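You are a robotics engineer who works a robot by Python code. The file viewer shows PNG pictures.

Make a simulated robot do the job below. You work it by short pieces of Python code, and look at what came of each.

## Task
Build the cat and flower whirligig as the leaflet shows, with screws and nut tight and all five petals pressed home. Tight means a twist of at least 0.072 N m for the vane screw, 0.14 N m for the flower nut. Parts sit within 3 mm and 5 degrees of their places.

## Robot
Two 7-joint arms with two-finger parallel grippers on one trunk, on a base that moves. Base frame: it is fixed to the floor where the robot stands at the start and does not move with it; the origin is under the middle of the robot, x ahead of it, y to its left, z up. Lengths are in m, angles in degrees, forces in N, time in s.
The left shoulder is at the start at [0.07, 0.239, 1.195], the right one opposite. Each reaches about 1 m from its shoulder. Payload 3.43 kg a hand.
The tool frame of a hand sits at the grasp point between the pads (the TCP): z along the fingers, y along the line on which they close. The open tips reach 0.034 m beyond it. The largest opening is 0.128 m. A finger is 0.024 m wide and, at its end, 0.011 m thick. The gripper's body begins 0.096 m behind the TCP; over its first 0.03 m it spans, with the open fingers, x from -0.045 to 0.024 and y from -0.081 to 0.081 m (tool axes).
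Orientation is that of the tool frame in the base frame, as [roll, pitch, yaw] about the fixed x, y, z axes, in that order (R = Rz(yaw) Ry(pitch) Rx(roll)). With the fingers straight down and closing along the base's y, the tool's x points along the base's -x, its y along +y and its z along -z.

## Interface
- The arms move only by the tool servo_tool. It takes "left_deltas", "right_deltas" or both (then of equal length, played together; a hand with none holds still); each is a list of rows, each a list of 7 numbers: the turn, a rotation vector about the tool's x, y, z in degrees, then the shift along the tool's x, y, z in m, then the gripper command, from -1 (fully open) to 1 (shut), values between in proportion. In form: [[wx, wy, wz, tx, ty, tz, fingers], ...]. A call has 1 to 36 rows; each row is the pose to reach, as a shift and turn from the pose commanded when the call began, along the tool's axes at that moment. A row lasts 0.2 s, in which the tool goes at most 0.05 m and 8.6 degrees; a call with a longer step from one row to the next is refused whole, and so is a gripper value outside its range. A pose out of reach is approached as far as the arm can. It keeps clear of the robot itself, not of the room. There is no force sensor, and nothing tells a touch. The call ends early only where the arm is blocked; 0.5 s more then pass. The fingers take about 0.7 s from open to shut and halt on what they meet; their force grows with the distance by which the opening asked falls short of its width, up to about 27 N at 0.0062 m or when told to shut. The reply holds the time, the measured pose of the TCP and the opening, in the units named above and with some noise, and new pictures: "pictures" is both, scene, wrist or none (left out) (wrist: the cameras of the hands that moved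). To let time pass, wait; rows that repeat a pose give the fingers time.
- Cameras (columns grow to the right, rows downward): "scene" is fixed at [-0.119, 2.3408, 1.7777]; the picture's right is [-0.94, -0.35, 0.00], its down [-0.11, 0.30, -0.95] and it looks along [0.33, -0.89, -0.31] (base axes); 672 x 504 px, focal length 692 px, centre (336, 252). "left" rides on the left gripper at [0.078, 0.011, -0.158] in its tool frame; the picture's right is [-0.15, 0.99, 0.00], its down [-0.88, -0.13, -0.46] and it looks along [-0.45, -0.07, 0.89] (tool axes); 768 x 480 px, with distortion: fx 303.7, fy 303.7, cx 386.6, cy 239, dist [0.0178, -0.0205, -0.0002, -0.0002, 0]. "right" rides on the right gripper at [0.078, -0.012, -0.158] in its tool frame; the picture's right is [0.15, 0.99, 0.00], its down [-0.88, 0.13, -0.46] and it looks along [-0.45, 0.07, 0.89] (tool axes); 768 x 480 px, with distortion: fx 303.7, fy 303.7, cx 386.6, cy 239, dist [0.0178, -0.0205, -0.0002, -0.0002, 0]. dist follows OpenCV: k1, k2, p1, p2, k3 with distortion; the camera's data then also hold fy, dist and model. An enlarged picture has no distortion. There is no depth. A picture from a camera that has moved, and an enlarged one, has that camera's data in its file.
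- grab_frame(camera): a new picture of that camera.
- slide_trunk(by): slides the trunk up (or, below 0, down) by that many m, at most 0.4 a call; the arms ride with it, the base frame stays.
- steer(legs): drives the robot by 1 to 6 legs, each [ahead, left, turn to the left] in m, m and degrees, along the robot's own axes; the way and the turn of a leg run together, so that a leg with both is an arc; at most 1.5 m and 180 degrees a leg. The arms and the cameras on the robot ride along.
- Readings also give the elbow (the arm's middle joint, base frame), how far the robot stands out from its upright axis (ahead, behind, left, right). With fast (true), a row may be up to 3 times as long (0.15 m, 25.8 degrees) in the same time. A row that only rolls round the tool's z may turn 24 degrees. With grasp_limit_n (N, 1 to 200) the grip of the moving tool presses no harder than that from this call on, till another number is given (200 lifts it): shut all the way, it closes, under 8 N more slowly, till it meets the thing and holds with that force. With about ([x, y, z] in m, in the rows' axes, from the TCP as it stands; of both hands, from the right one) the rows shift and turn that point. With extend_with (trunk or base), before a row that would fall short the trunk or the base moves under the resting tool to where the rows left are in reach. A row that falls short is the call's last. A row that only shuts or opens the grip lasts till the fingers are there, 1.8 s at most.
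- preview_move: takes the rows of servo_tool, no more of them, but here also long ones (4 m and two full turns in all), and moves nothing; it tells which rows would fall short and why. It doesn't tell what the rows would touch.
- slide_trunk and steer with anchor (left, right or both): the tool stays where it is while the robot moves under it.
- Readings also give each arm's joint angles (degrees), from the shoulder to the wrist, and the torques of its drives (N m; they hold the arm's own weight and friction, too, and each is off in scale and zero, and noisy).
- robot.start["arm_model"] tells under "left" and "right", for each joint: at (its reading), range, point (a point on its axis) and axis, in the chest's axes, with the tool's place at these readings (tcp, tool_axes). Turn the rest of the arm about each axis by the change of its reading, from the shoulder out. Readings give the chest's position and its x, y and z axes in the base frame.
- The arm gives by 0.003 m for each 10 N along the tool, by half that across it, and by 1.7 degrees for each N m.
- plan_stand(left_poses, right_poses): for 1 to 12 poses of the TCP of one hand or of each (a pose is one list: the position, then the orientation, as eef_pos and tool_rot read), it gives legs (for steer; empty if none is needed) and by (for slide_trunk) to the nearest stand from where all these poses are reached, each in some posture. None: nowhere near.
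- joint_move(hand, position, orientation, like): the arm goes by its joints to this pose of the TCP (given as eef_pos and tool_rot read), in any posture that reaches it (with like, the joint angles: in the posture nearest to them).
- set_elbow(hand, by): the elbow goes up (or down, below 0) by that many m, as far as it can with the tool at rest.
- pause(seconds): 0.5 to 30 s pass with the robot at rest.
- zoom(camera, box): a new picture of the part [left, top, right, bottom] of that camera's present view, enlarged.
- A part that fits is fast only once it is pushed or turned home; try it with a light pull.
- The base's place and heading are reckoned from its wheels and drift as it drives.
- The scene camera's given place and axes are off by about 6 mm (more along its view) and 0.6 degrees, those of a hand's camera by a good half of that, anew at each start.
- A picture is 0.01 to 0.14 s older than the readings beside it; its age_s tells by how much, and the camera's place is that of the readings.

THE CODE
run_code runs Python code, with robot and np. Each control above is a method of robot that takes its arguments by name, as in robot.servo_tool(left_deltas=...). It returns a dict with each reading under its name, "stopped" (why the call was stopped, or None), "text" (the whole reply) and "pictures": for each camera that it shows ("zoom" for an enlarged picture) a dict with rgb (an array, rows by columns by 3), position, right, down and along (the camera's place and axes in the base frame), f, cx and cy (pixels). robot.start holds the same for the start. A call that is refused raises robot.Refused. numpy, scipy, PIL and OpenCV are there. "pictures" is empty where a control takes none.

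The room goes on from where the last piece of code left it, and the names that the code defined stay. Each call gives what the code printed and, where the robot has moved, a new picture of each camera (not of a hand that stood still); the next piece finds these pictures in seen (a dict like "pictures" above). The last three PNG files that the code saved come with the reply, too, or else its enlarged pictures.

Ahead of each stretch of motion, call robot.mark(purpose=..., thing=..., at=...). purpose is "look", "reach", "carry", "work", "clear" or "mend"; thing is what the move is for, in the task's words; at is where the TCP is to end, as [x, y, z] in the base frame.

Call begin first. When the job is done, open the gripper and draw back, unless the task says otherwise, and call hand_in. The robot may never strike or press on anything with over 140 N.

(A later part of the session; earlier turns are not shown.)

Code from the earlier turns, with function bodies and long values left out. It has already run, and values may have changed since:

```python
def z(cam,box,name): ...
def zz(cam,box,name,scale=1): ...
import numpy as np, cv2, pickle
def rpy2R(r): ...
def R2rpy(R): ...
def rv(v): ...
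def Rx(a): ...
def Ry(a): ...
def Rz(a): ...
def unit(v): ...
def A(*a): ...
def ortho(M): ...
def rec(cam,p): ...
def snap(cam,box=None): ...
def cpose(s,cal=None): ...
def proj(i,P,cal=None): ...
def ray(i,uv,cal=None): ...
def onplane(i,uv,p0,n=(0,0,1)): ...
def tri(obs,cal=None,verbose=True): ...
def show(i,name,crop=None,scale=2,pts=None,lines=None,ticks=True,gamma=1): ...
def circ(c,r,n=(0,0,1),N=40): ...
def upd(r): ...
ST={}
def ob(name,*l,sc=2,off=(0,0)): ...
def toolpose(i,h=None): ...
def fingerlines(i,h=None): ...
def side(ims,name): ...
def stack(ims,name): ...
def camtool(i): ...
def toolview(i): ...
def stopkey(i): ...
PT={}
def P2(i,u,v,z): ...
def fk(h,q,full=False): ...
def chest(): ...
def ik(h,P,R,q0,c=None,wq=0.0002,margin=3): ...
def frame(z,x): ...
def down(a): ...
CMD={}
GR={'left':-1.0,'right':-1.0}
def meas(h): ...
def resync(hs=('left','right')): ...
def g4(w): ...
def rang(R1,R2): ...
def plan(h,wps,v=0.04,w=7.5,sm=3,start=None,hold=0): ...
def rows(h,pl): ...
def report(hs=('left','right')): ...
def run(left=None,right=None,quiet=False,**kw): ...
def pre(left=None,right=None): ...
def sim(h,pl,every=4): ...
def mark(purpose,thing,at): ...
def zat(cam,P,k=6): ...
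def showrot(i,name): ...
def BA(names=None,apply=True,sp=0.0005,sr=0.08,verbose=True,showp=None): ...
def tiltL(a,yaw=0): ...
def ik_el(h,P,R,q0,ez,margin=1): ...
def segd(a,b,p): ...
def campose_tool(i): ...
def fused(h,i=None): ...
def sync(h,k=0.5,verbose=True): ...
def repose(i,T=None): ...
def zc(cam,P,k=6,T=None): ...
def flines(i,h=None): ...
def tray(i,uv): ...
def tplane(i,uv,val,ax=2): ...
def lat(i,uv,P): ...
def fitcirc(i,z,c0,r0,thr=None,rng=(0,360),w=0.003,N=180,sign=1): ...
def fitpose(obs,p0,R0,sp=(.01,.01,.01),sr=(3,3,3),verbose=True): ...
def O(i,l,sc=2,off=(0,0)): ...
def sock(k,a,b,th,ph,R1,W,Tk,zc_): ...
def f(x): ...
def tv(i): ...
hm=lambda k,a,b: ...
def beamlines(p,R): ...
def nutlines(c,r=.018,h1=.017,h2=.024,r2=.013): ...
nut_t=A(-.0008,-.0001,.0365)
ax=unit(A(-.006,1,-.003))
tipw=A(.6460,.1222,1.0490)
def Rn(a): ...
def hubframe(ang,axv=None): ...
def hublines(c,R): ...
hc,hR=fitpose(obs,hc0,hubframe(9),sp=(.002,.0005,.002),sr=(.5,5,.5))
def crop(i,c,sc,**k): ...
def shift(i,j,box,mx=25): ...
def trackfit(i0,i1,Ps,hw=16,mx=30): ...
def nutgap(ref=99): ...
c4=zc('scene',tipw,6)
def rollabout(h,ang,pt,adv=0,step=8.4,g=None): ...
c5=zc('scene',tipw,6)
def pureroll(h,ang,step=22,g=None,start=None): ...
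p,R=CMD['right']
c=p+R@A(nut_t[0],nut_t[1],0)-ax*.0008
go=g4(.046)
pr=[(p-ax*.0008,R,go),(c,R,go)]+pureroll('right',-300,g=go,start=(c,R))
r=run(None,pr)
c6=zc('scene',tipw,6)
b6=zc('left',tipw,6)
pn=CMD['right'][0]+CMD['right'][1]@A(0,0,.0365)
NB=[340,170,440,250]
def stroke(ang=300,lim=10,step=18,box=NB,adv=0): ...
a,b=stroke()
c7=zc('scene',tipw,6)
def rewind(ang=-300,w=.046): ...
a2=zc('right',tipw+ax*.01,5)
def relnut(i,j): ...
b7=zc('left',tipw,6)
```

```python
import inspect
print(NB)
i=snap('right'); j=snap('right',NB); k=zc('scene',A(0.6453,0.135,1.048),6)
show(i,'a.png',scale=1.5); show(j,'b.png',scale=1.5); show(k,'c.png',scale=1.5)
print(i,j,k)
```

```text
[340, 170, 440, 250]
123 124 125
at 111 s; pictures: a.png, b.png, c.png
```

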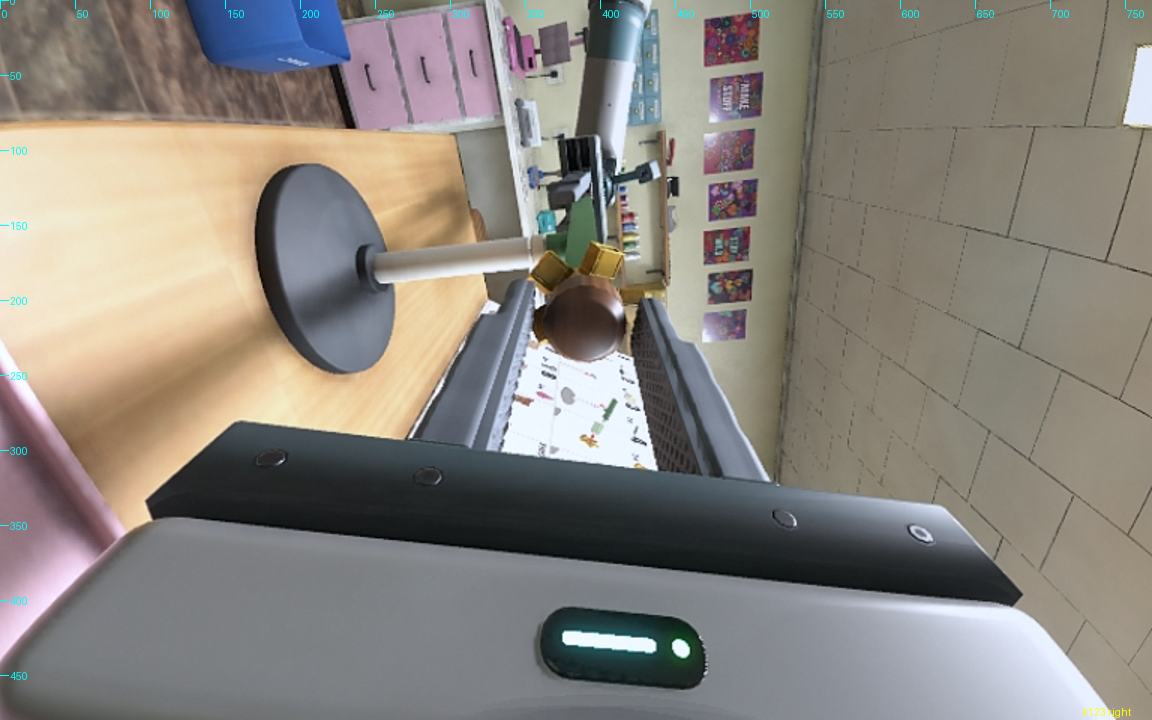

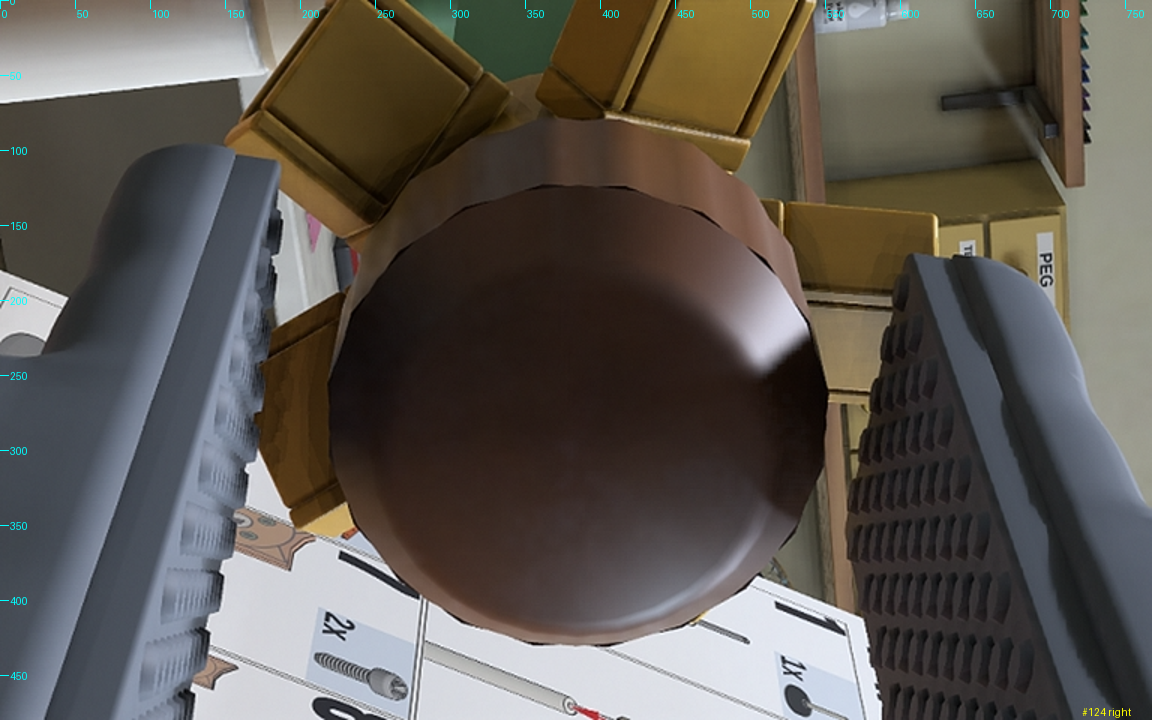

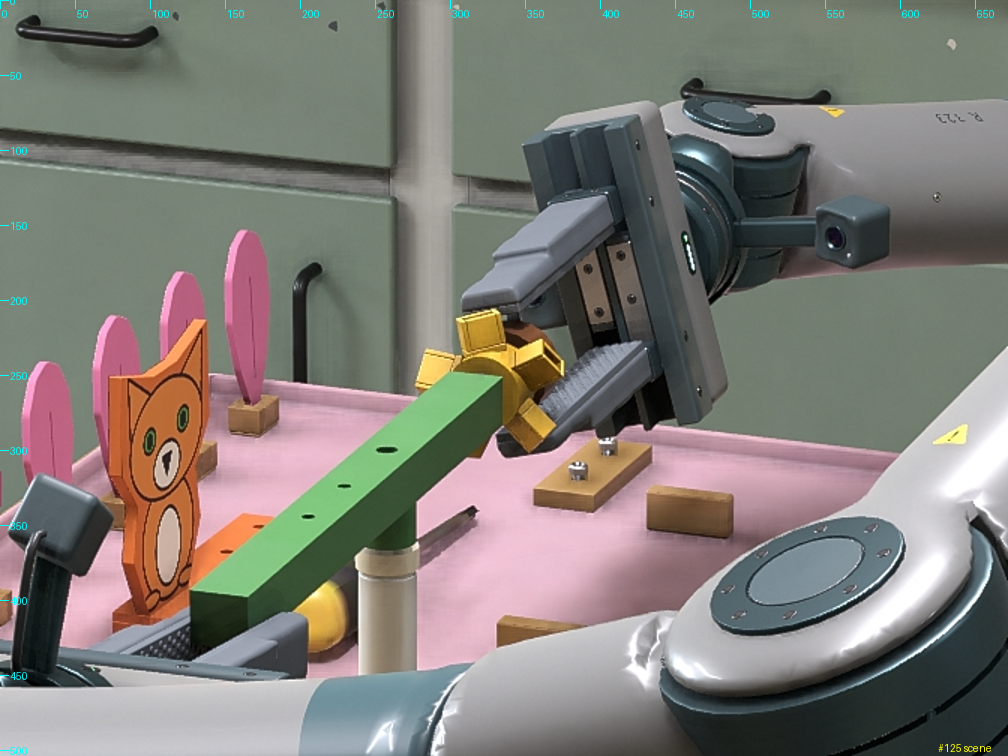

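```python
def stroke(ang=300,lim=10,step=18,box=NB,adv=0):
    p,R=CMD['right']; p=p+ax*adv
    run(None,[(p,R,1.0)]*2,grasp_limit_n=lim,quiet=True); g0=ST['right_finger_gap']; t0=ST['right_joint torques'][6]
    a=snap('right',box)
    run(None,pureroll('right',ang,step),quiet=True)
    b=snap('right',box); report(['right']); print('gap',g0,'->',ST['right_finger_gap'],'tau7',t0,'->',ST['right_joint torques'][6],'t',ST['t'])
    return a,b
mark('work','flower nut',CMD['right'][0])
a,b=stroke(300,10,18,adv=0.0004)
side([crop(a,(100,0,660,480),1),crop(b,(100,0,660,480),1)],'a.png'); print(a,b)
```

```text
R [0.6444 0.0991 1.0482] err mm [-1.2  0.3  0.1] deg [-0.04  0.4  -0.16] gap 0.0352 
   q [86.7, 40.5, -126.9, 111.2, 49.5, 36.6, 62.6] tau [24.55, 0.83, 6.7, 1.89, 0.17, 1.91, 0.14]
gap 0.0352 -> 0.0352 tau7 0.01 -> 0.14 t 117.1
126 127
at 117 s; pictures: scene, right, a.png
```

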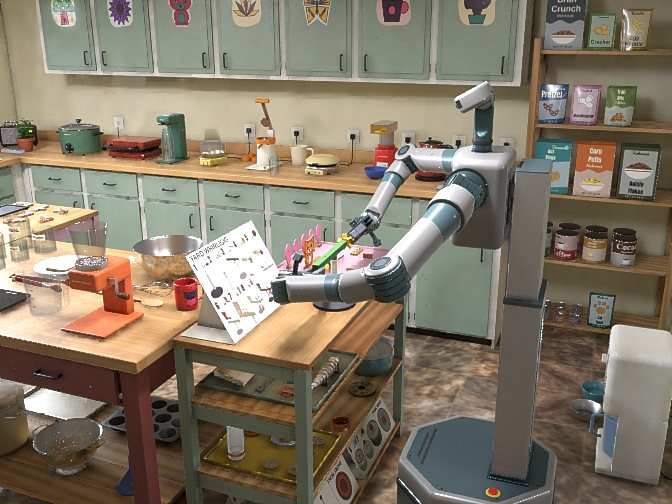

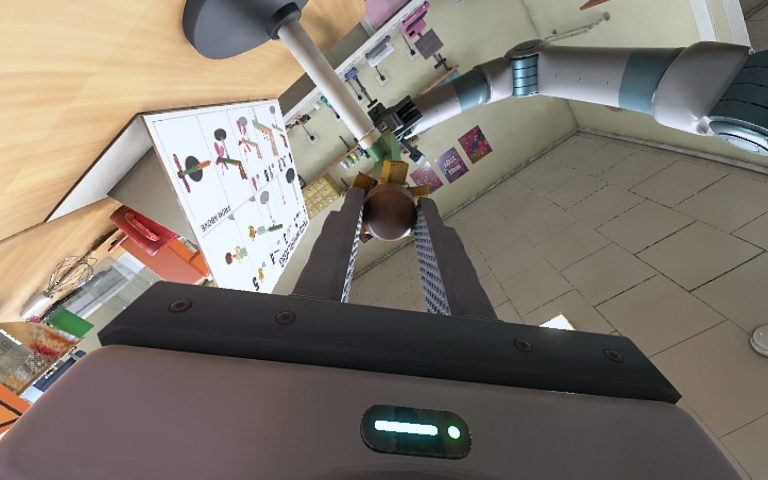

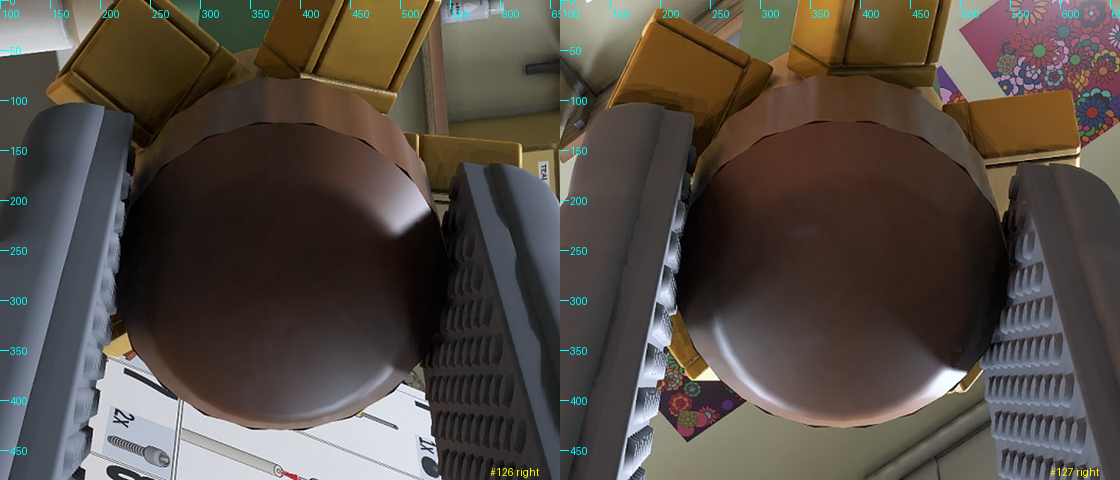

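```python
rewind(); report(['right']); c=snap('right',NB)
print(shift(124,c,(400,10,520,110)), shift(124,c,(300,100,480,160)))
a,b=stroke(300,10,18,adv=0.0009)
side([crop(a,(100,0,660,480),1),crop(b,(100,0,660,480),1)],'a.png'); print(a,b,c)
side([crop(124,(100,0,660,480),1),crop(c,(100,0,660,480),1)],'b.png')
```

```text
R [0.6445 0.0981 1.0485] err mm [-1.1 -0.7  0.4] deg [ 0.27  0.1  -0.17] gap 0.046 
   q [35.9, 41.1, -54.8, 110.9, -47.6, 36.1, -152.7] tau [20.03, 6.71, 7.06, 5.25, 0.86, 0.03, 0.11]
(array([-5.2195, -2.2639]), 0.96) (array([-10.6345,  -5.5489]), 0.9)
R [0.6459 0.0987 1.0491] err mm [ 0.3 -1.   1. ] deg [-0.04 -0.1   0.14] gap 0.0346 
   q [86.7, 40.6, -126.5, 111.3, 49.0, 36.2, 62.7] tau [24.25, 1.62, 7.95, 1.56, 0.47, 1.65, 0.12]
gap 0.0347 -> 0.0346 tau7 0.09 -> 0.12 t 127.4
129 130 128
at 127 s; pictures: scene, a.png, b.png
```

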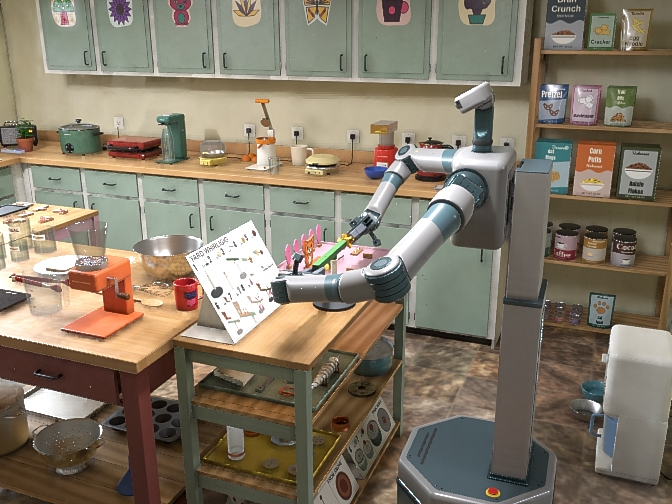

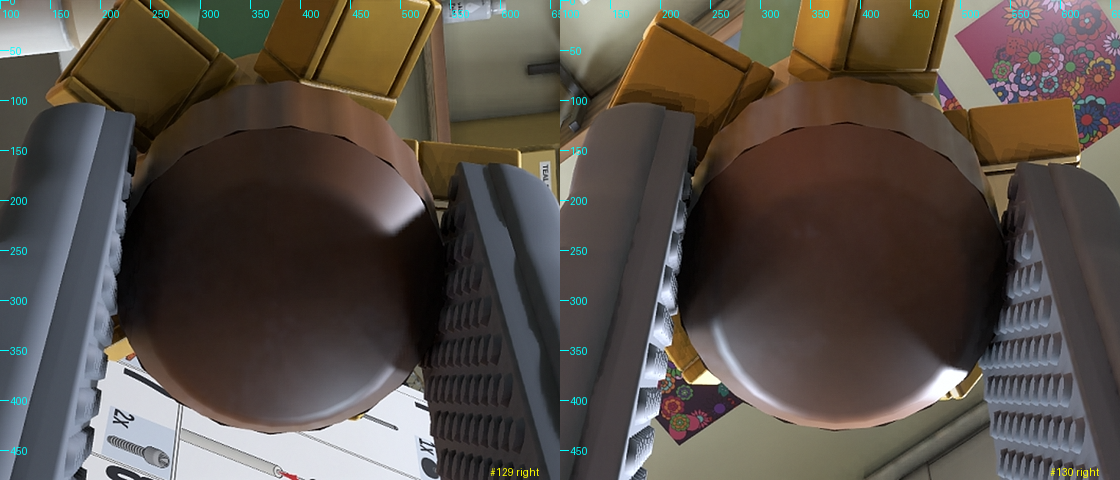

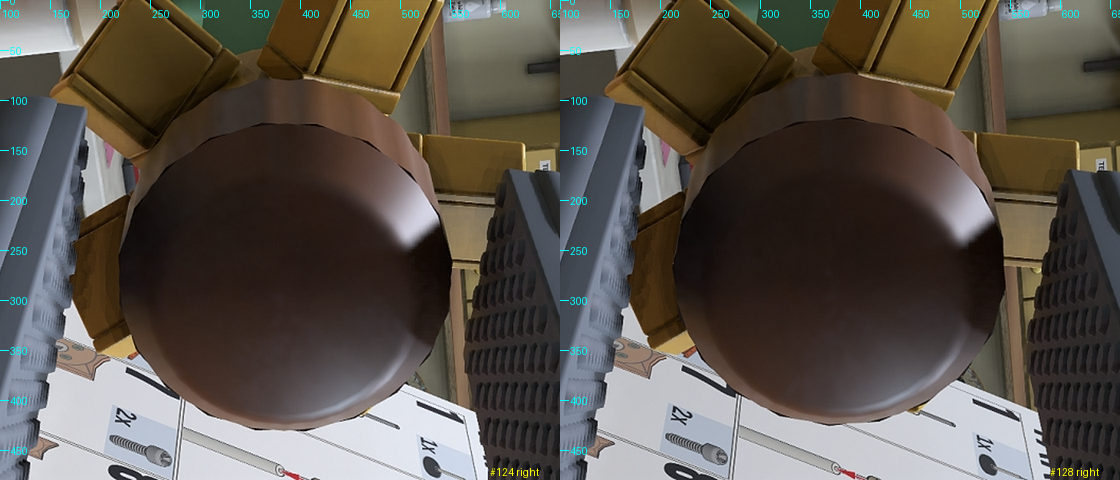

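```python
r=robot.grab_frame(camera='right'); print({k:v for k,v in r.items() if k not in('pictures',)})
def tauavg(h,n=12):
    out=[];rot=[];pos=[]
    for _ in range(n):
        r=robot.grab_frame(camera=h)
        if h+'_joint torques' in r: out.append(r[h+'_joint torques'])
    return np.array(out)
t=tauavg('right'); print(t.mean(0) if len(t) else None, t.std(0) if len(t) else None)
```

```text
{'stopped': None, 'text': 'taken', 'taken': ''}
None None
at 127 s; pictures: none, as the robot has not moved
```

```python
r=robot.preview_move(right_deltas=[[0,0,0,0,0,0,1]]); print({k:v for k,v in r.items() if k not in('pictures',)})
print({k:v for k,v in ST.items() if k not in('pictures','text')})
```

```text
{'stopped': None, 'text': 'every row is in reach', 'every row is in reach': ''}
{'stopped': None, 't': 127.4, 'left_eef_pos': [0.6442, 0.4409, 1.0342], 'left_tool_rot': [178.1, -83.0, -87.9], 'left_finger_gap': 0.0212, 'left_joint angles': [31.6, 69.8, -48.3, 91.0, 159.1, -72.3, 77.4], 'left_joint torques': [12.21, 14.98, 7.35, 3.48, 1.22, -0.17, 0.42], 'left_elbow': [0.3188, 0.7355, 1.1566], 'right_eef_pos': [0.6459, 0.0987, 1.0491], 'right_tool_rot': [90.3, 45.1, -179.3], 'right_finger_gap': 0.0346, 'right_joint angles': [86.7, 40.6, -126.5, 111.3, 49.0, 36.2, 62.7], 'right_joint torques': [24.25, 1.62, 7.95, 1.56, 0.47, 1.65, 0.12], 'right_elbow': [0.5503, -0.3954, 1.2505], 'trunk travel left (down, up)': [-0.772, 0.168], 'robot x, y, heading': [0.1454, 0.1034, -0.1], 'stands out': [0.567, 0.299, 0.709, 0.582], 'chest position': [0.1465, 0.1019, 1.2906], 'chest axes': [[1.0, 0.0016, -0.0036], [-0.0017, 1.0, -0.001], [0.0036, 0.001, 1.0]], "left joints allow a turn about the tool's z of": [290.0, -100.0], "right joints allow a turn about the tool's z of": [120.0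, -330.0]}
at 127 s; pictures: scene
```

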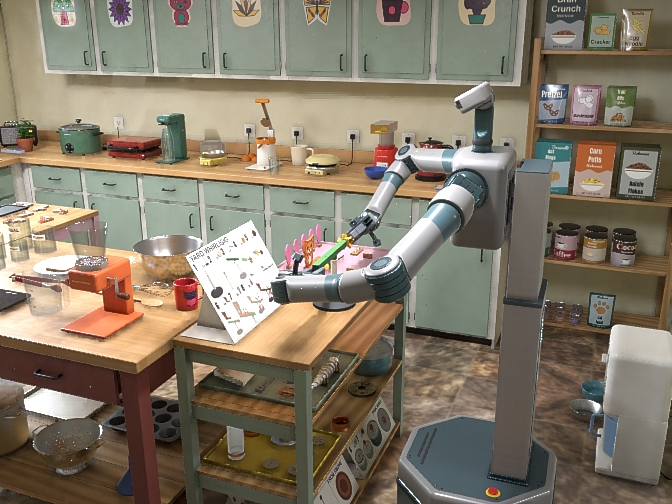

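```python
run(None,pureroll('right',100,17),quiet=True); b2=snap('right',NB); report(['right']); print(ST["right joints allow a turn about the tool's z of"])
side([crop(b,(100,0,660,480),1),crop(b2,(100,0,660,480),1)],'a.png')
```

```text
R [0.6454 0.0997 1.0486] err mm [-0.2  0.   0.5] deg [ 0.4   0.   -0.07] gap 0.0346 
   q [91.0, 37.1, -134.4, 110.6, 56.5, 42.1, 156.7] tau [23.9, -1.36, 5.45, 0.55, 0.26, 1.08, 0.06]
[20.0, -360.0]
at 129 s; pictures: scene, right, a.png
```

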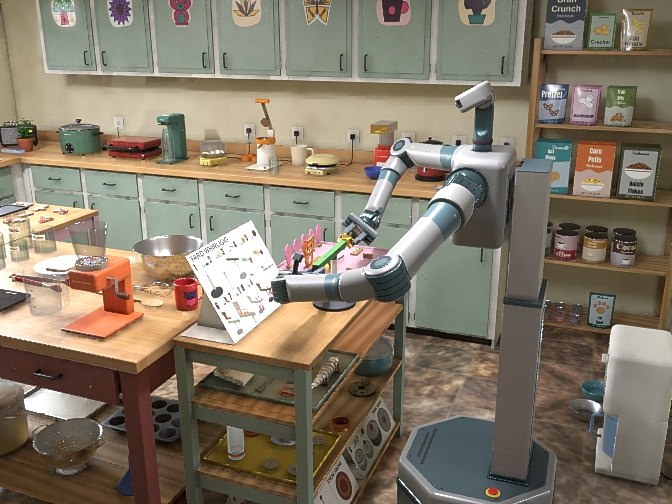

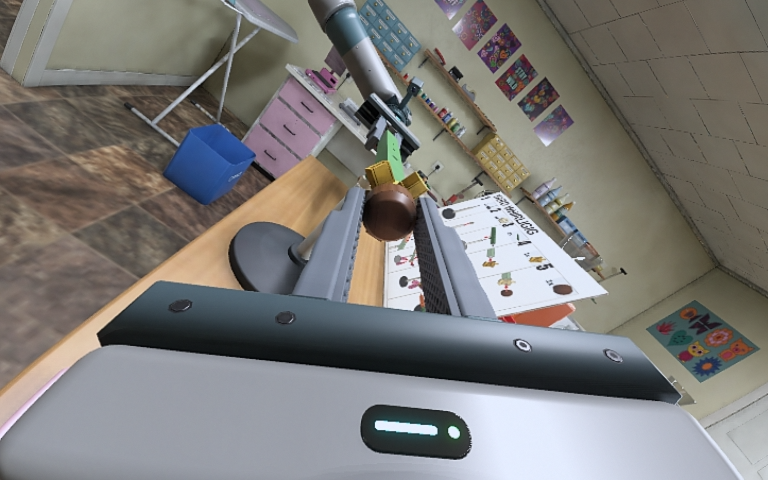

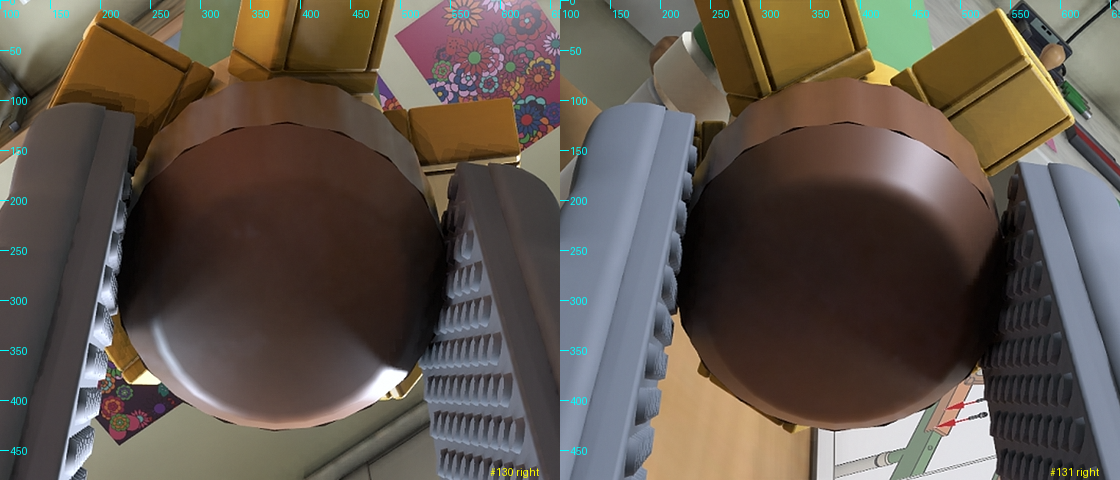

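```python
rewind(-360); report(['right']); c=snap('right',NB)
a,b=stroke(144,10,16,adv=0.0009)
side([crop(a,(100,0,660,480),1),crop(b,(100,0,660,480),1)],'a.png'); print(a,b,c)
side([crop(131,(100,0,660,480),1),crop(c,(100,0,660,480),1)],'b.png')
```

```text
R [0.6457 0.0996 1.0484] err mm [ 0.1 -0.1  0.3] deg [ 0.17 -0.   -0.04] gap 0.0458 
   q [30.4, 37.3, -45.9, 110.8, -56.5, 41.6, -105.8] tau [19.18, 5.11, 6.63, 4.89, 0.82, 0.06, 0.0]
R [0.6443 0.1    1.0487] err mm [-1.3 -0.6  0.6] deg [ 0.17 -0.3  -0.24] gap 0.0353 
   q [53.4, 46.2, -79.9, 111.1, -16.1, 26.5, 3.7] tau [20.47, 5.76, 7.7, 4.15, 0.82, 0.84, 0.29]
gap 0.0347 -> 0.0353 tau7 0.18 -> 0.29 t 137.6
133 134 132
at 138 s; pictures: scene, right, a.png, b.png
```

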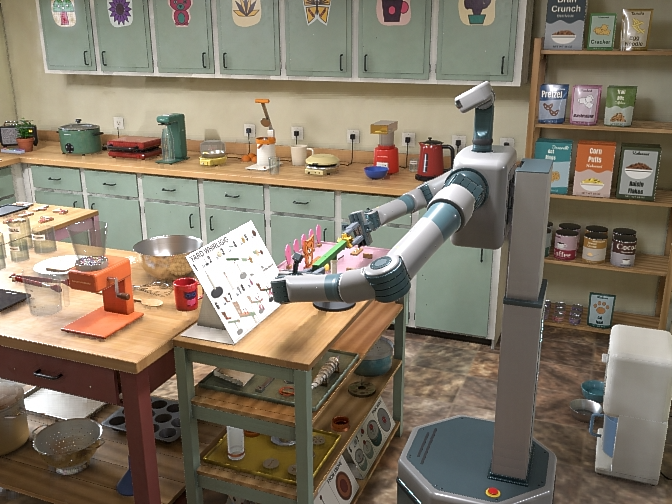

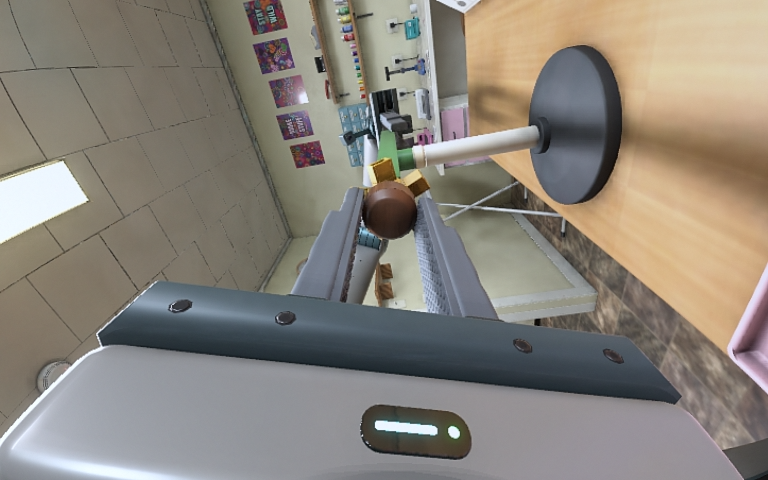

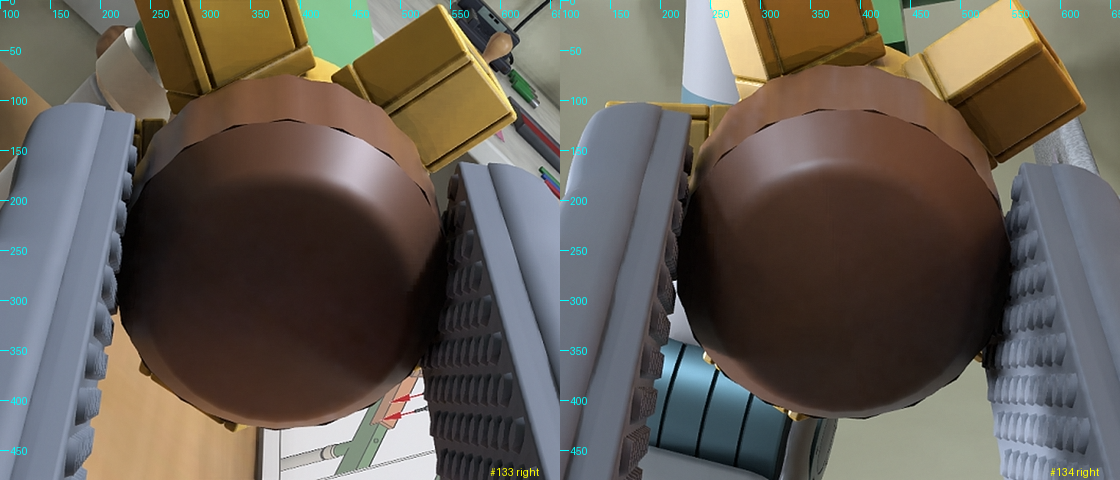

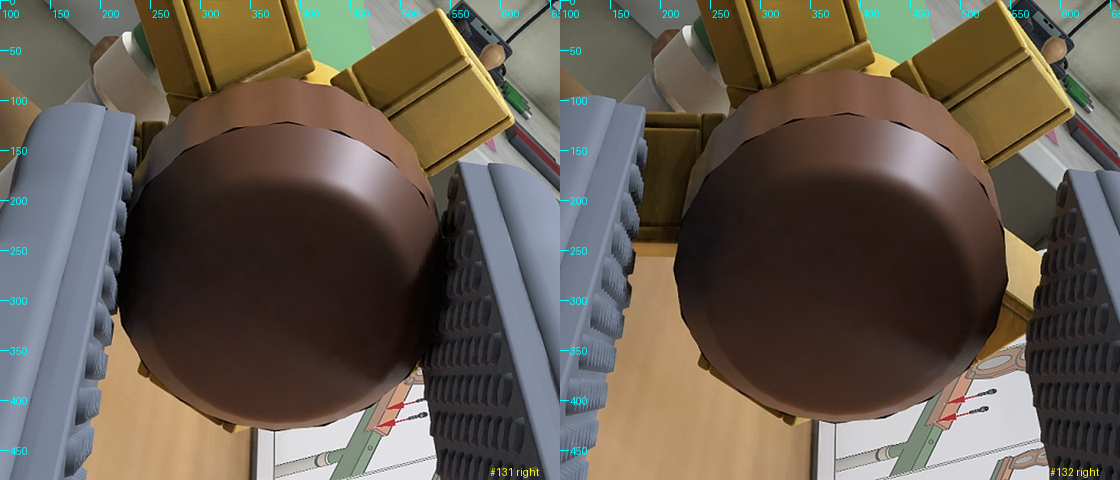

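```python
def tauavg(h,n=4):
    out=[];rot=[]
    for _ in range(n):
        r=robot.pause(seconds=0.5); out.append(r[h+'_joint torques'])
        e=r[h+'_tool_rot']; Rm=Rz(e[2])@Ry(e[1])@Rx(e[0]); 
        from scipy.spatial.transform import Rotation as Ro
        rot.append(Ro.from_matrix(CMD[h][1].T@Rm).as_rotvec(degrees=True))
    return np.array(out),np.array(rot)
t,ro=tauavg('right',4); print(t,t.mean(0)); print(ro,ro.mean(0))
b3=snap('right',NB); print(shift(134,b3,(300,100,480,160)))
```

```text
[[21.09  5.81  8.05  3.55  0.68  0.61  0.11]
 [20.41  5.94  7.86  3.64  0.72  0.61  0.13]
 [21.23  5.57  8.24  4.19  0.76  0.62  0.17]
 [21.4   6.08  7.92  4.24  0.68  0.53  0.08]] [21.0325  5.85    8.0175  3.905   0.71    0.5925  0.1225]
[[ 0.2414  0.1752 -0.3008]
 [ 0.2414  0.1752 -0.3008]
 [ 0.2414  0.1752 -0.3008]
 [ 0.2414  0.1752 -0.3008]] [ 0.2414  0.1752 -0.3008]
(array([ 0.3473, -0.1374]), 1.0)
at 140 s; pictures: scene, 363_zoom.png
```

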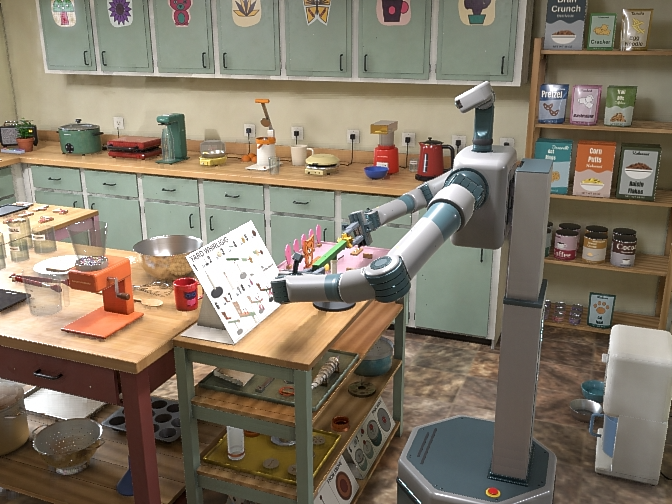

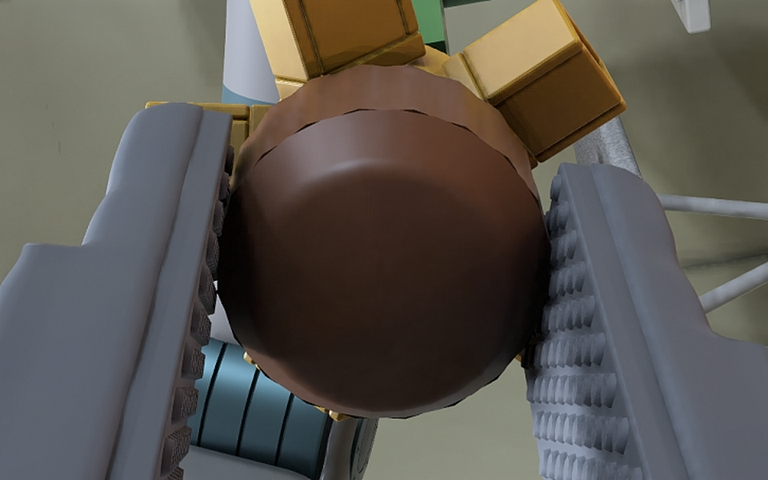

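```python
p,R=CMD['right']
run(None,[(p,R,1.0)]*2,grasp_limit_n=18,quiet=True); a=snap('right',NB); print(ST['right_finger_gap'],ST['right_joint torques'][6])
run(None,pureroll('right',24,8),quiet=True); b=snap('right',NB); report(['right','left'])
t,ro=tauavg('right',3); print(t[:,6],t.mean(0),ro[0])
side([crop(a,(100,0,660,480),1),crop(b,(100,0,660,480),1)],'a.png')
```

```text
0.0351 0.22
R [0.6447 0.1005 1.0497] err mm [-0.9 -0.1  1.6] deg [-0.05 -0.2   0.06] gap 0.0348 
   q [57.5, 46.5, -85.5, 111.0, -7.7, 26.0, 20.3] tau [22.24, 4.73, 7.67, 3.71, 0.85, 0.77, 0.25]
L [0.6441 0.441  1.0342] err mm [ 0.4 -0.3 -0.3] deg [-0.02  0.55 -0.05] gap 0.0212 
   q [31.6, 69.8, -48.4, 90.9, 159.0, -72.2, 77.7] tau [11.75, 15.74, 7.24, 3.26, 1.29, 0.01, 0.03]
[0.14 0.12 0.28] [21.7733  5.3467  7.9     3.1967  0.72    0.66    0.18  ] [-0.0762 -0.0102 -0.401 ]
at 143 s; pictures: scene, right, a.png
```

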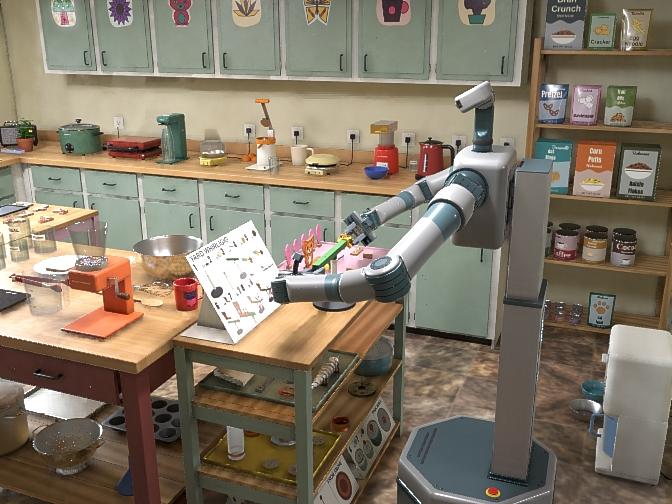

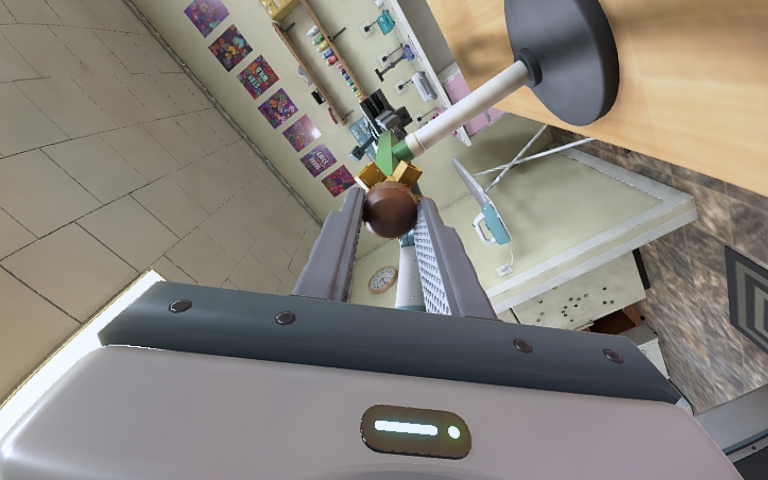

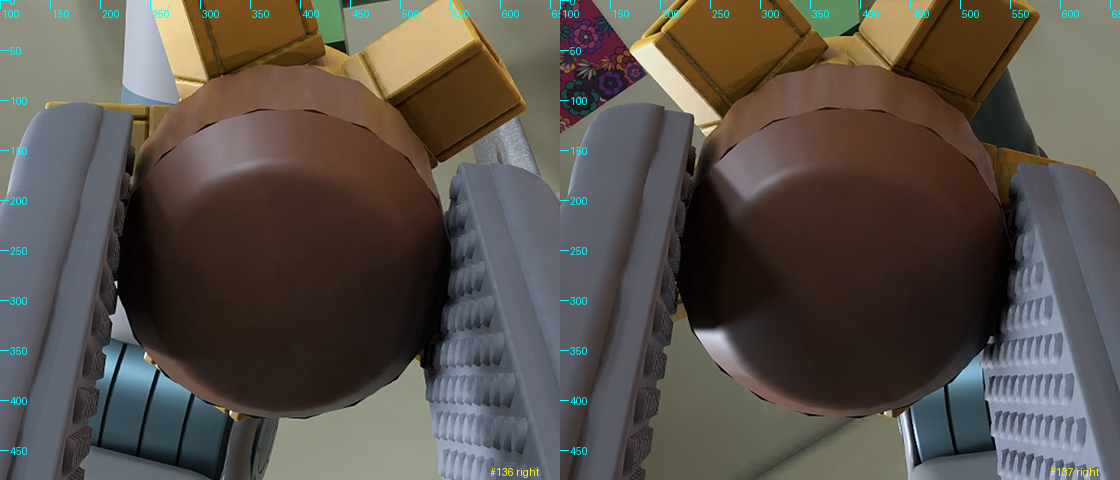

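```python
stack([crop(i,(210,95,560,215),3.2,gamma=0.7) for i in (133,134,137)],'a.png') if 'stack' in globals() else None
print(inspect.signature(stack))
```

```text
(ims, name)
at 143 s; pictures: a.png
```

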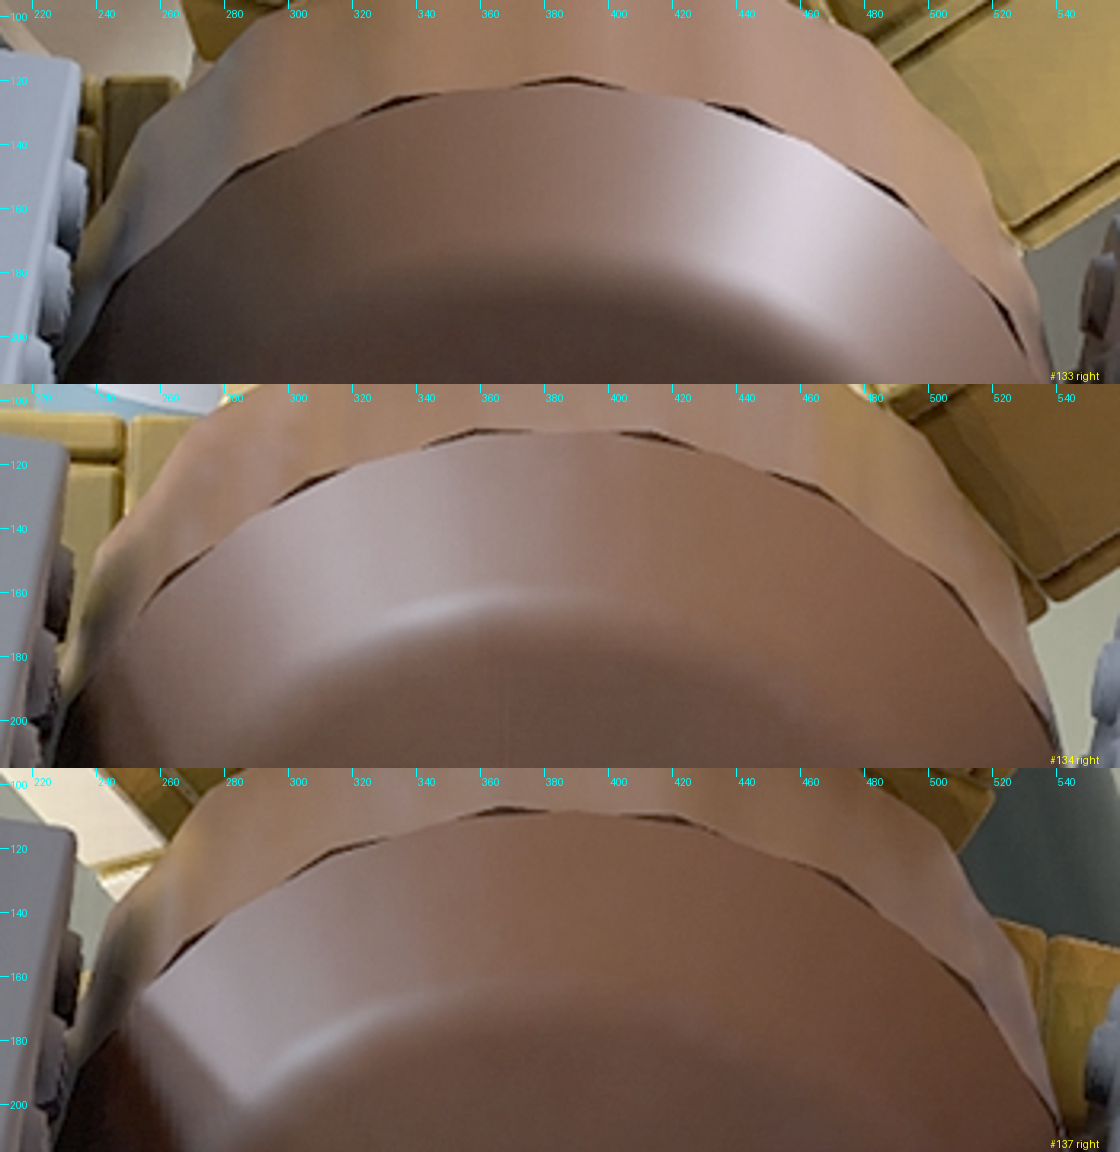

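```python
show(97,'a.png',scale=1.5); show(53,'b.png',scale=1.5)
print({k:np.round(v,4) for k,v in PT.items()})
print(down(88.5))
wps=[dict(p=A(0.6458,0.060,1.049),R=Rn(112),g=g4(.05),v=.015),dict(p=A(0.72,-0.005,1.085),R=None),dict(p=A(0.850,-0.008,1.05),R=down(88.5),g=g4(.036))]
from scipy.spatial.transform import Rotation as Ro, Slerp
def slerp(R0,R1,t): return Slerp([0,1],Ro.from_matrix([R0,R1]))([t])[0].as_matrix()
wps[1]['R']=slerp(Rn(112),down(88.5),.5)
pl=plan('right',wps); print(len(pl)); print(sim('right',pl)); print(pre(None,pl))
```

```text
{'pin': array([0.6451, 0.2663, 1.0556]), 'post': array([0.6451, 0.2664, 1.0101]), 'bh0': array([ 0.6814, -0.1545,  0.9058]), 'bh1': array([ 0.6826, -0.1096,  0.9058]), 'bh2': array([ 0.6836, -0.0727,  0.9058]), 'spacer': array([ 0.6302, -0.0765,  0.8781]), 'hub': array([0.7274, 0.0007, 0.8857]), 'blkA': array([ 0.7272, -0.31  ,  0.8746]), 'blkB': array([ 0.7294, -0.2308,  0.8746]), 'blkC': array([ 0.7588, -0.2315,  0.8746]), 'blkD': array([ 0.7568, -0.3111,  0.8747]), 'bFn': array([ 0.6678, -0.2539,  0.9057]), 'bFf': array([ 0.6895, -0.2544,  0.9058]), 'bTn': array([0.675 , 0.0155, 0.9057]), 'bTf': array([0.6968, 0.0149, 0.9059]), 'bTnb': array([0.675 , 0.0155, 0.886 ]), 'bFnb': array([ 0.6676, -0.2535,  0.8862]), 's1': array([ 0.7425, -0.2911,  0.8819]), 's2': array([ 0.7435, -0.251 ,  0.8819]), 'sdtip': array([ 0.776 , -0.2027,  0.8718]), 'ch1': array([ 0.8475, -0.1131,  0.8837]), 'ch2': array([ 0.8485, -0.0762,  0.8837]), 'cFn': array([ 0.8328, -0.1278,  0.8835]), 'cFf': array([ 0.8615, -0.1284,  0.8837]), 'cTn': array([0.8367, 0.0151, 0.8829]), 'cE1': array([ 0.8459, -0.05  ,  0.9983]), 'cE1b': array([ 0.8523, -0.051 ,  0.9979]), 'cE2': array([0.8482, 0.0394, 0.998 ]), 'cE2b': array([0.8545, 0.0388, 0.998 ]), 'cFnb':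 array([ 0.8329, -0.1276,  0.8719])}
[[ 0.0262  0.9997  0.    ]
 [ 0.9997 -0.0262  0.    ]
 [ 0.      0.     -1.    ]]
24
0 [0.646 0.098 1.048] [ 57.  46. -85. 110.  -8.  27.  20.] 0.000 0.0 [ 0.48 -0.42  1.12]
4 [0.652 0.057 1.052] [ 57.  50. -81. 107. -16.  36.   7.] 0.000 0.0 [ 0.47 -0.44  1.13]
8 [0.683 0.027 1.067] [ 72.  46. -87.  96. -29.  57.   5.] 0.000 0.0 [ 0.52 -0.42  1.2 ]
12 [ 0.717 -0.     1.082] [ 84.  39. -90.  86. -42.  75.  -3.] 0.000 0.0 [ 0.56 -0.38  1.25]
16 [ 0.77  -0.006  1.071] [ 91.  30. -94.  77. -57.  84. -17.] 0.000 0.0 [ 0.6  -0.32  1.29]
20 [ 0.827 -0.007  1.056] [  95.   22. -100.   74.  -74.   84.  -31.] 0.000 0.0 [ 0.62 -0.27  1.32]
23 [ 0.85  -0.008  1.05 ] [  96.   20. -102.   74.  -82.   82.  -36.] 0.000 0.0 [ 0.62 -0.25  1.33]
None
24 rows: every row is in reach
None
at 143 s; pictures: scene, a.png, b.png
```

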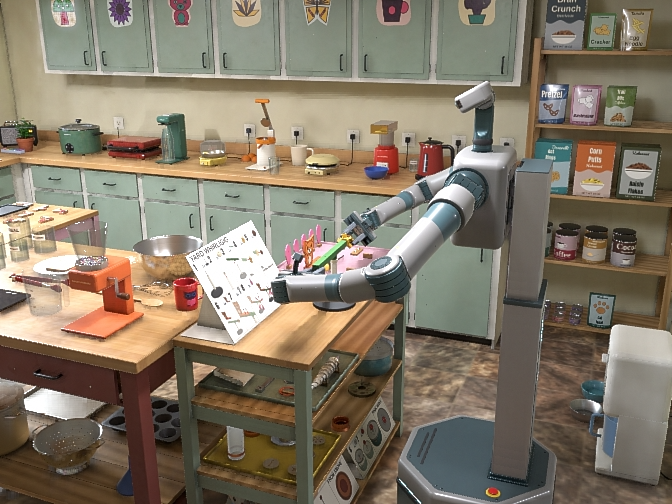

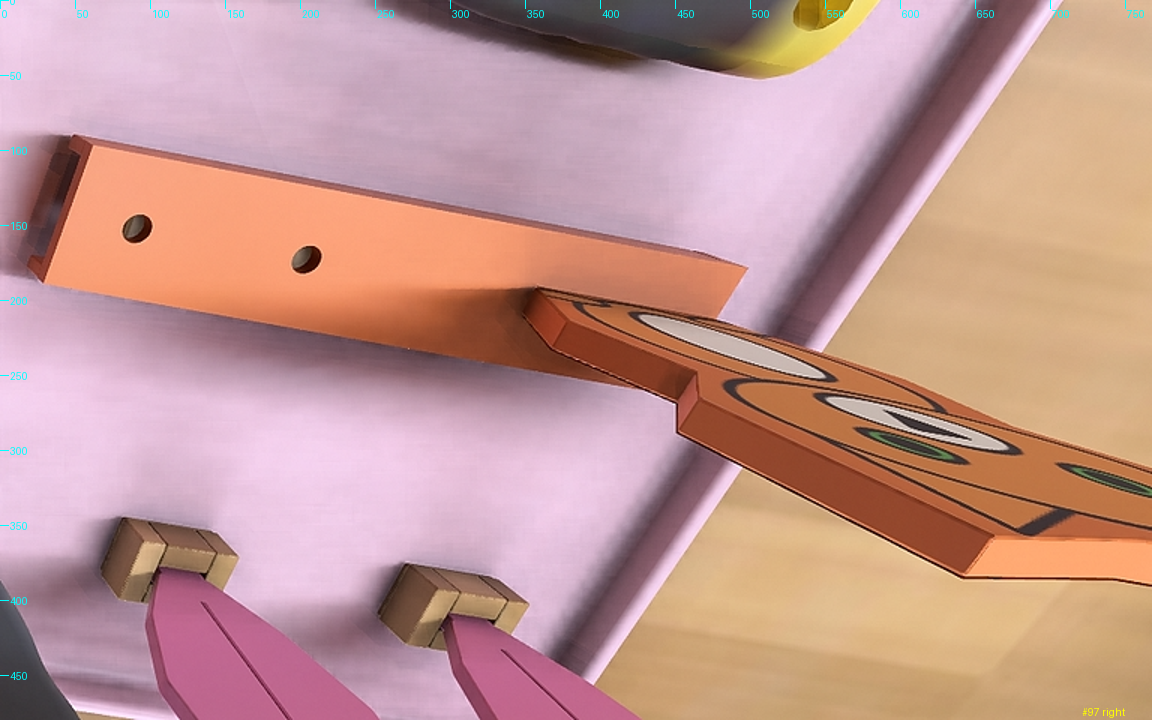

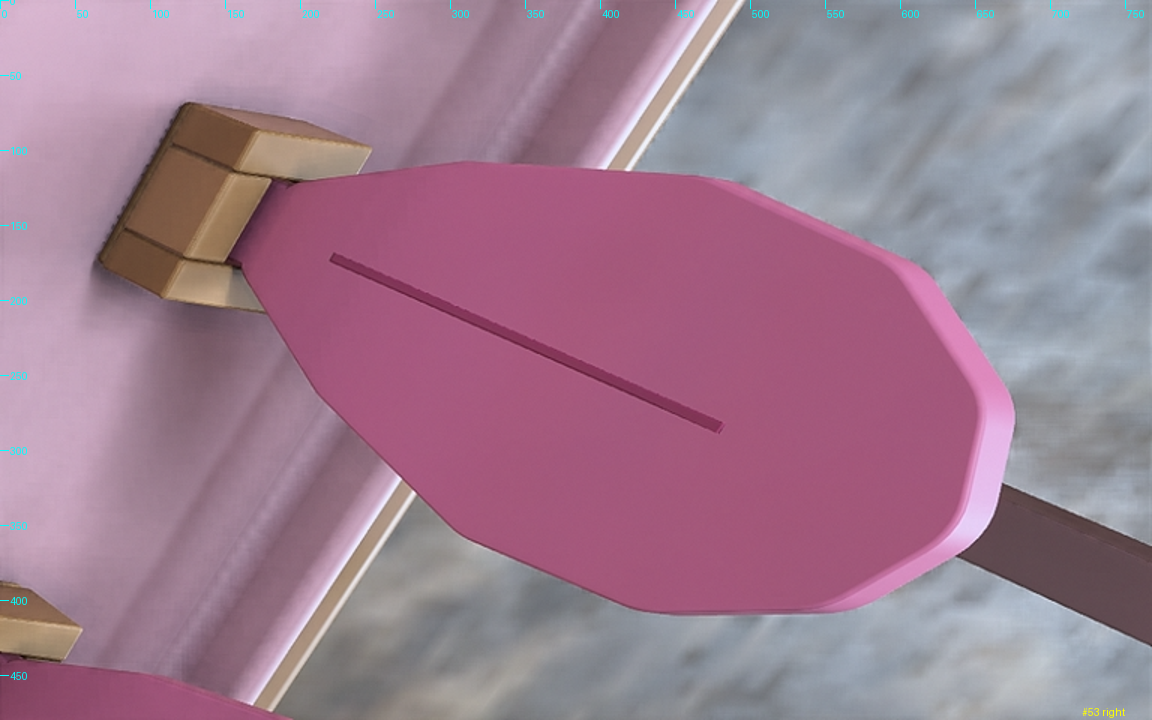

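```python
mark('clear','flower nut',wps[0]['p'])
p,R=CMD['right']
run(None,[(p,R,g4(.05))],quiet=True); report(['right','left'])
nutend=snap('right',NB)
mark('reach','cat vane',A(0.850,-0.008,0.95))
pl=plan('right',wps); run(None,pl,quiet=True,grasp_limit_n=200); report(['right','left'])
sync('right',.5)
i=snap('right'); show(i,'a.png',scale=1.5,pts=[PT[k] for k in PT if k[0]=='c']); print(i)
k=zc('scene',A(0.6453,0.135,1.048),8); show(k,'c.png',scale=1.5)
```

```text
R [0.6443 0.1006 1.0497] err mm [-1.3  0.   1.6] deg [-0.19 -0.   -0.  ] gap 0.0498 
   q [57.8, 46.6, -85.8, 111.2, -7.7, 25.8, 20.6] tau [21.78, 5.49, 7.98, 3.61, 0.61, 0.81, 0.02]
L [0.6443 0.4411 1.0342] err mm [ 0.6 -0.2 -0.3] deg [ 0.09  0.26 -0.16] gap 0.0212 
   q [31.6, 69.7, -48.4, 90.8, 159.0, -72.4, 77.4] tau [13.45, 15.27, 7.77, 2.89, 1.31, -0.19, 0.16]
R [ 0.8494 -0.0096  1.0492] err mm [-0.6 -1.6 -0.8] deg [-0.1  0.1 -0. ] gap 0.0367 
   q [96.6, 21.1, -102.3, 76.1, -81.5, 81.8, -34.8] tau [32.57, -0.18, 8.21, -0.81, 0.09, 0.21, 0.05]
L [0.6443 0.4411 1.0342] err mm [ 0.6 -0.2 -0.3] deg [ 0.19  0.28 -0.06] gap 0.0212 
   q [31.6, 69.9, -48.3, 91.1, 159.0, -72.2, 77.5] tau [12.31, 15.92, 7.37, 2.75, 1.15, -0.12, 0.18]
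sync right [-0.36 -1.14 -0.22] [-0.02  0.2   0.09]
139
at 148 s; pictures: scene, right, a.png, c.png
```

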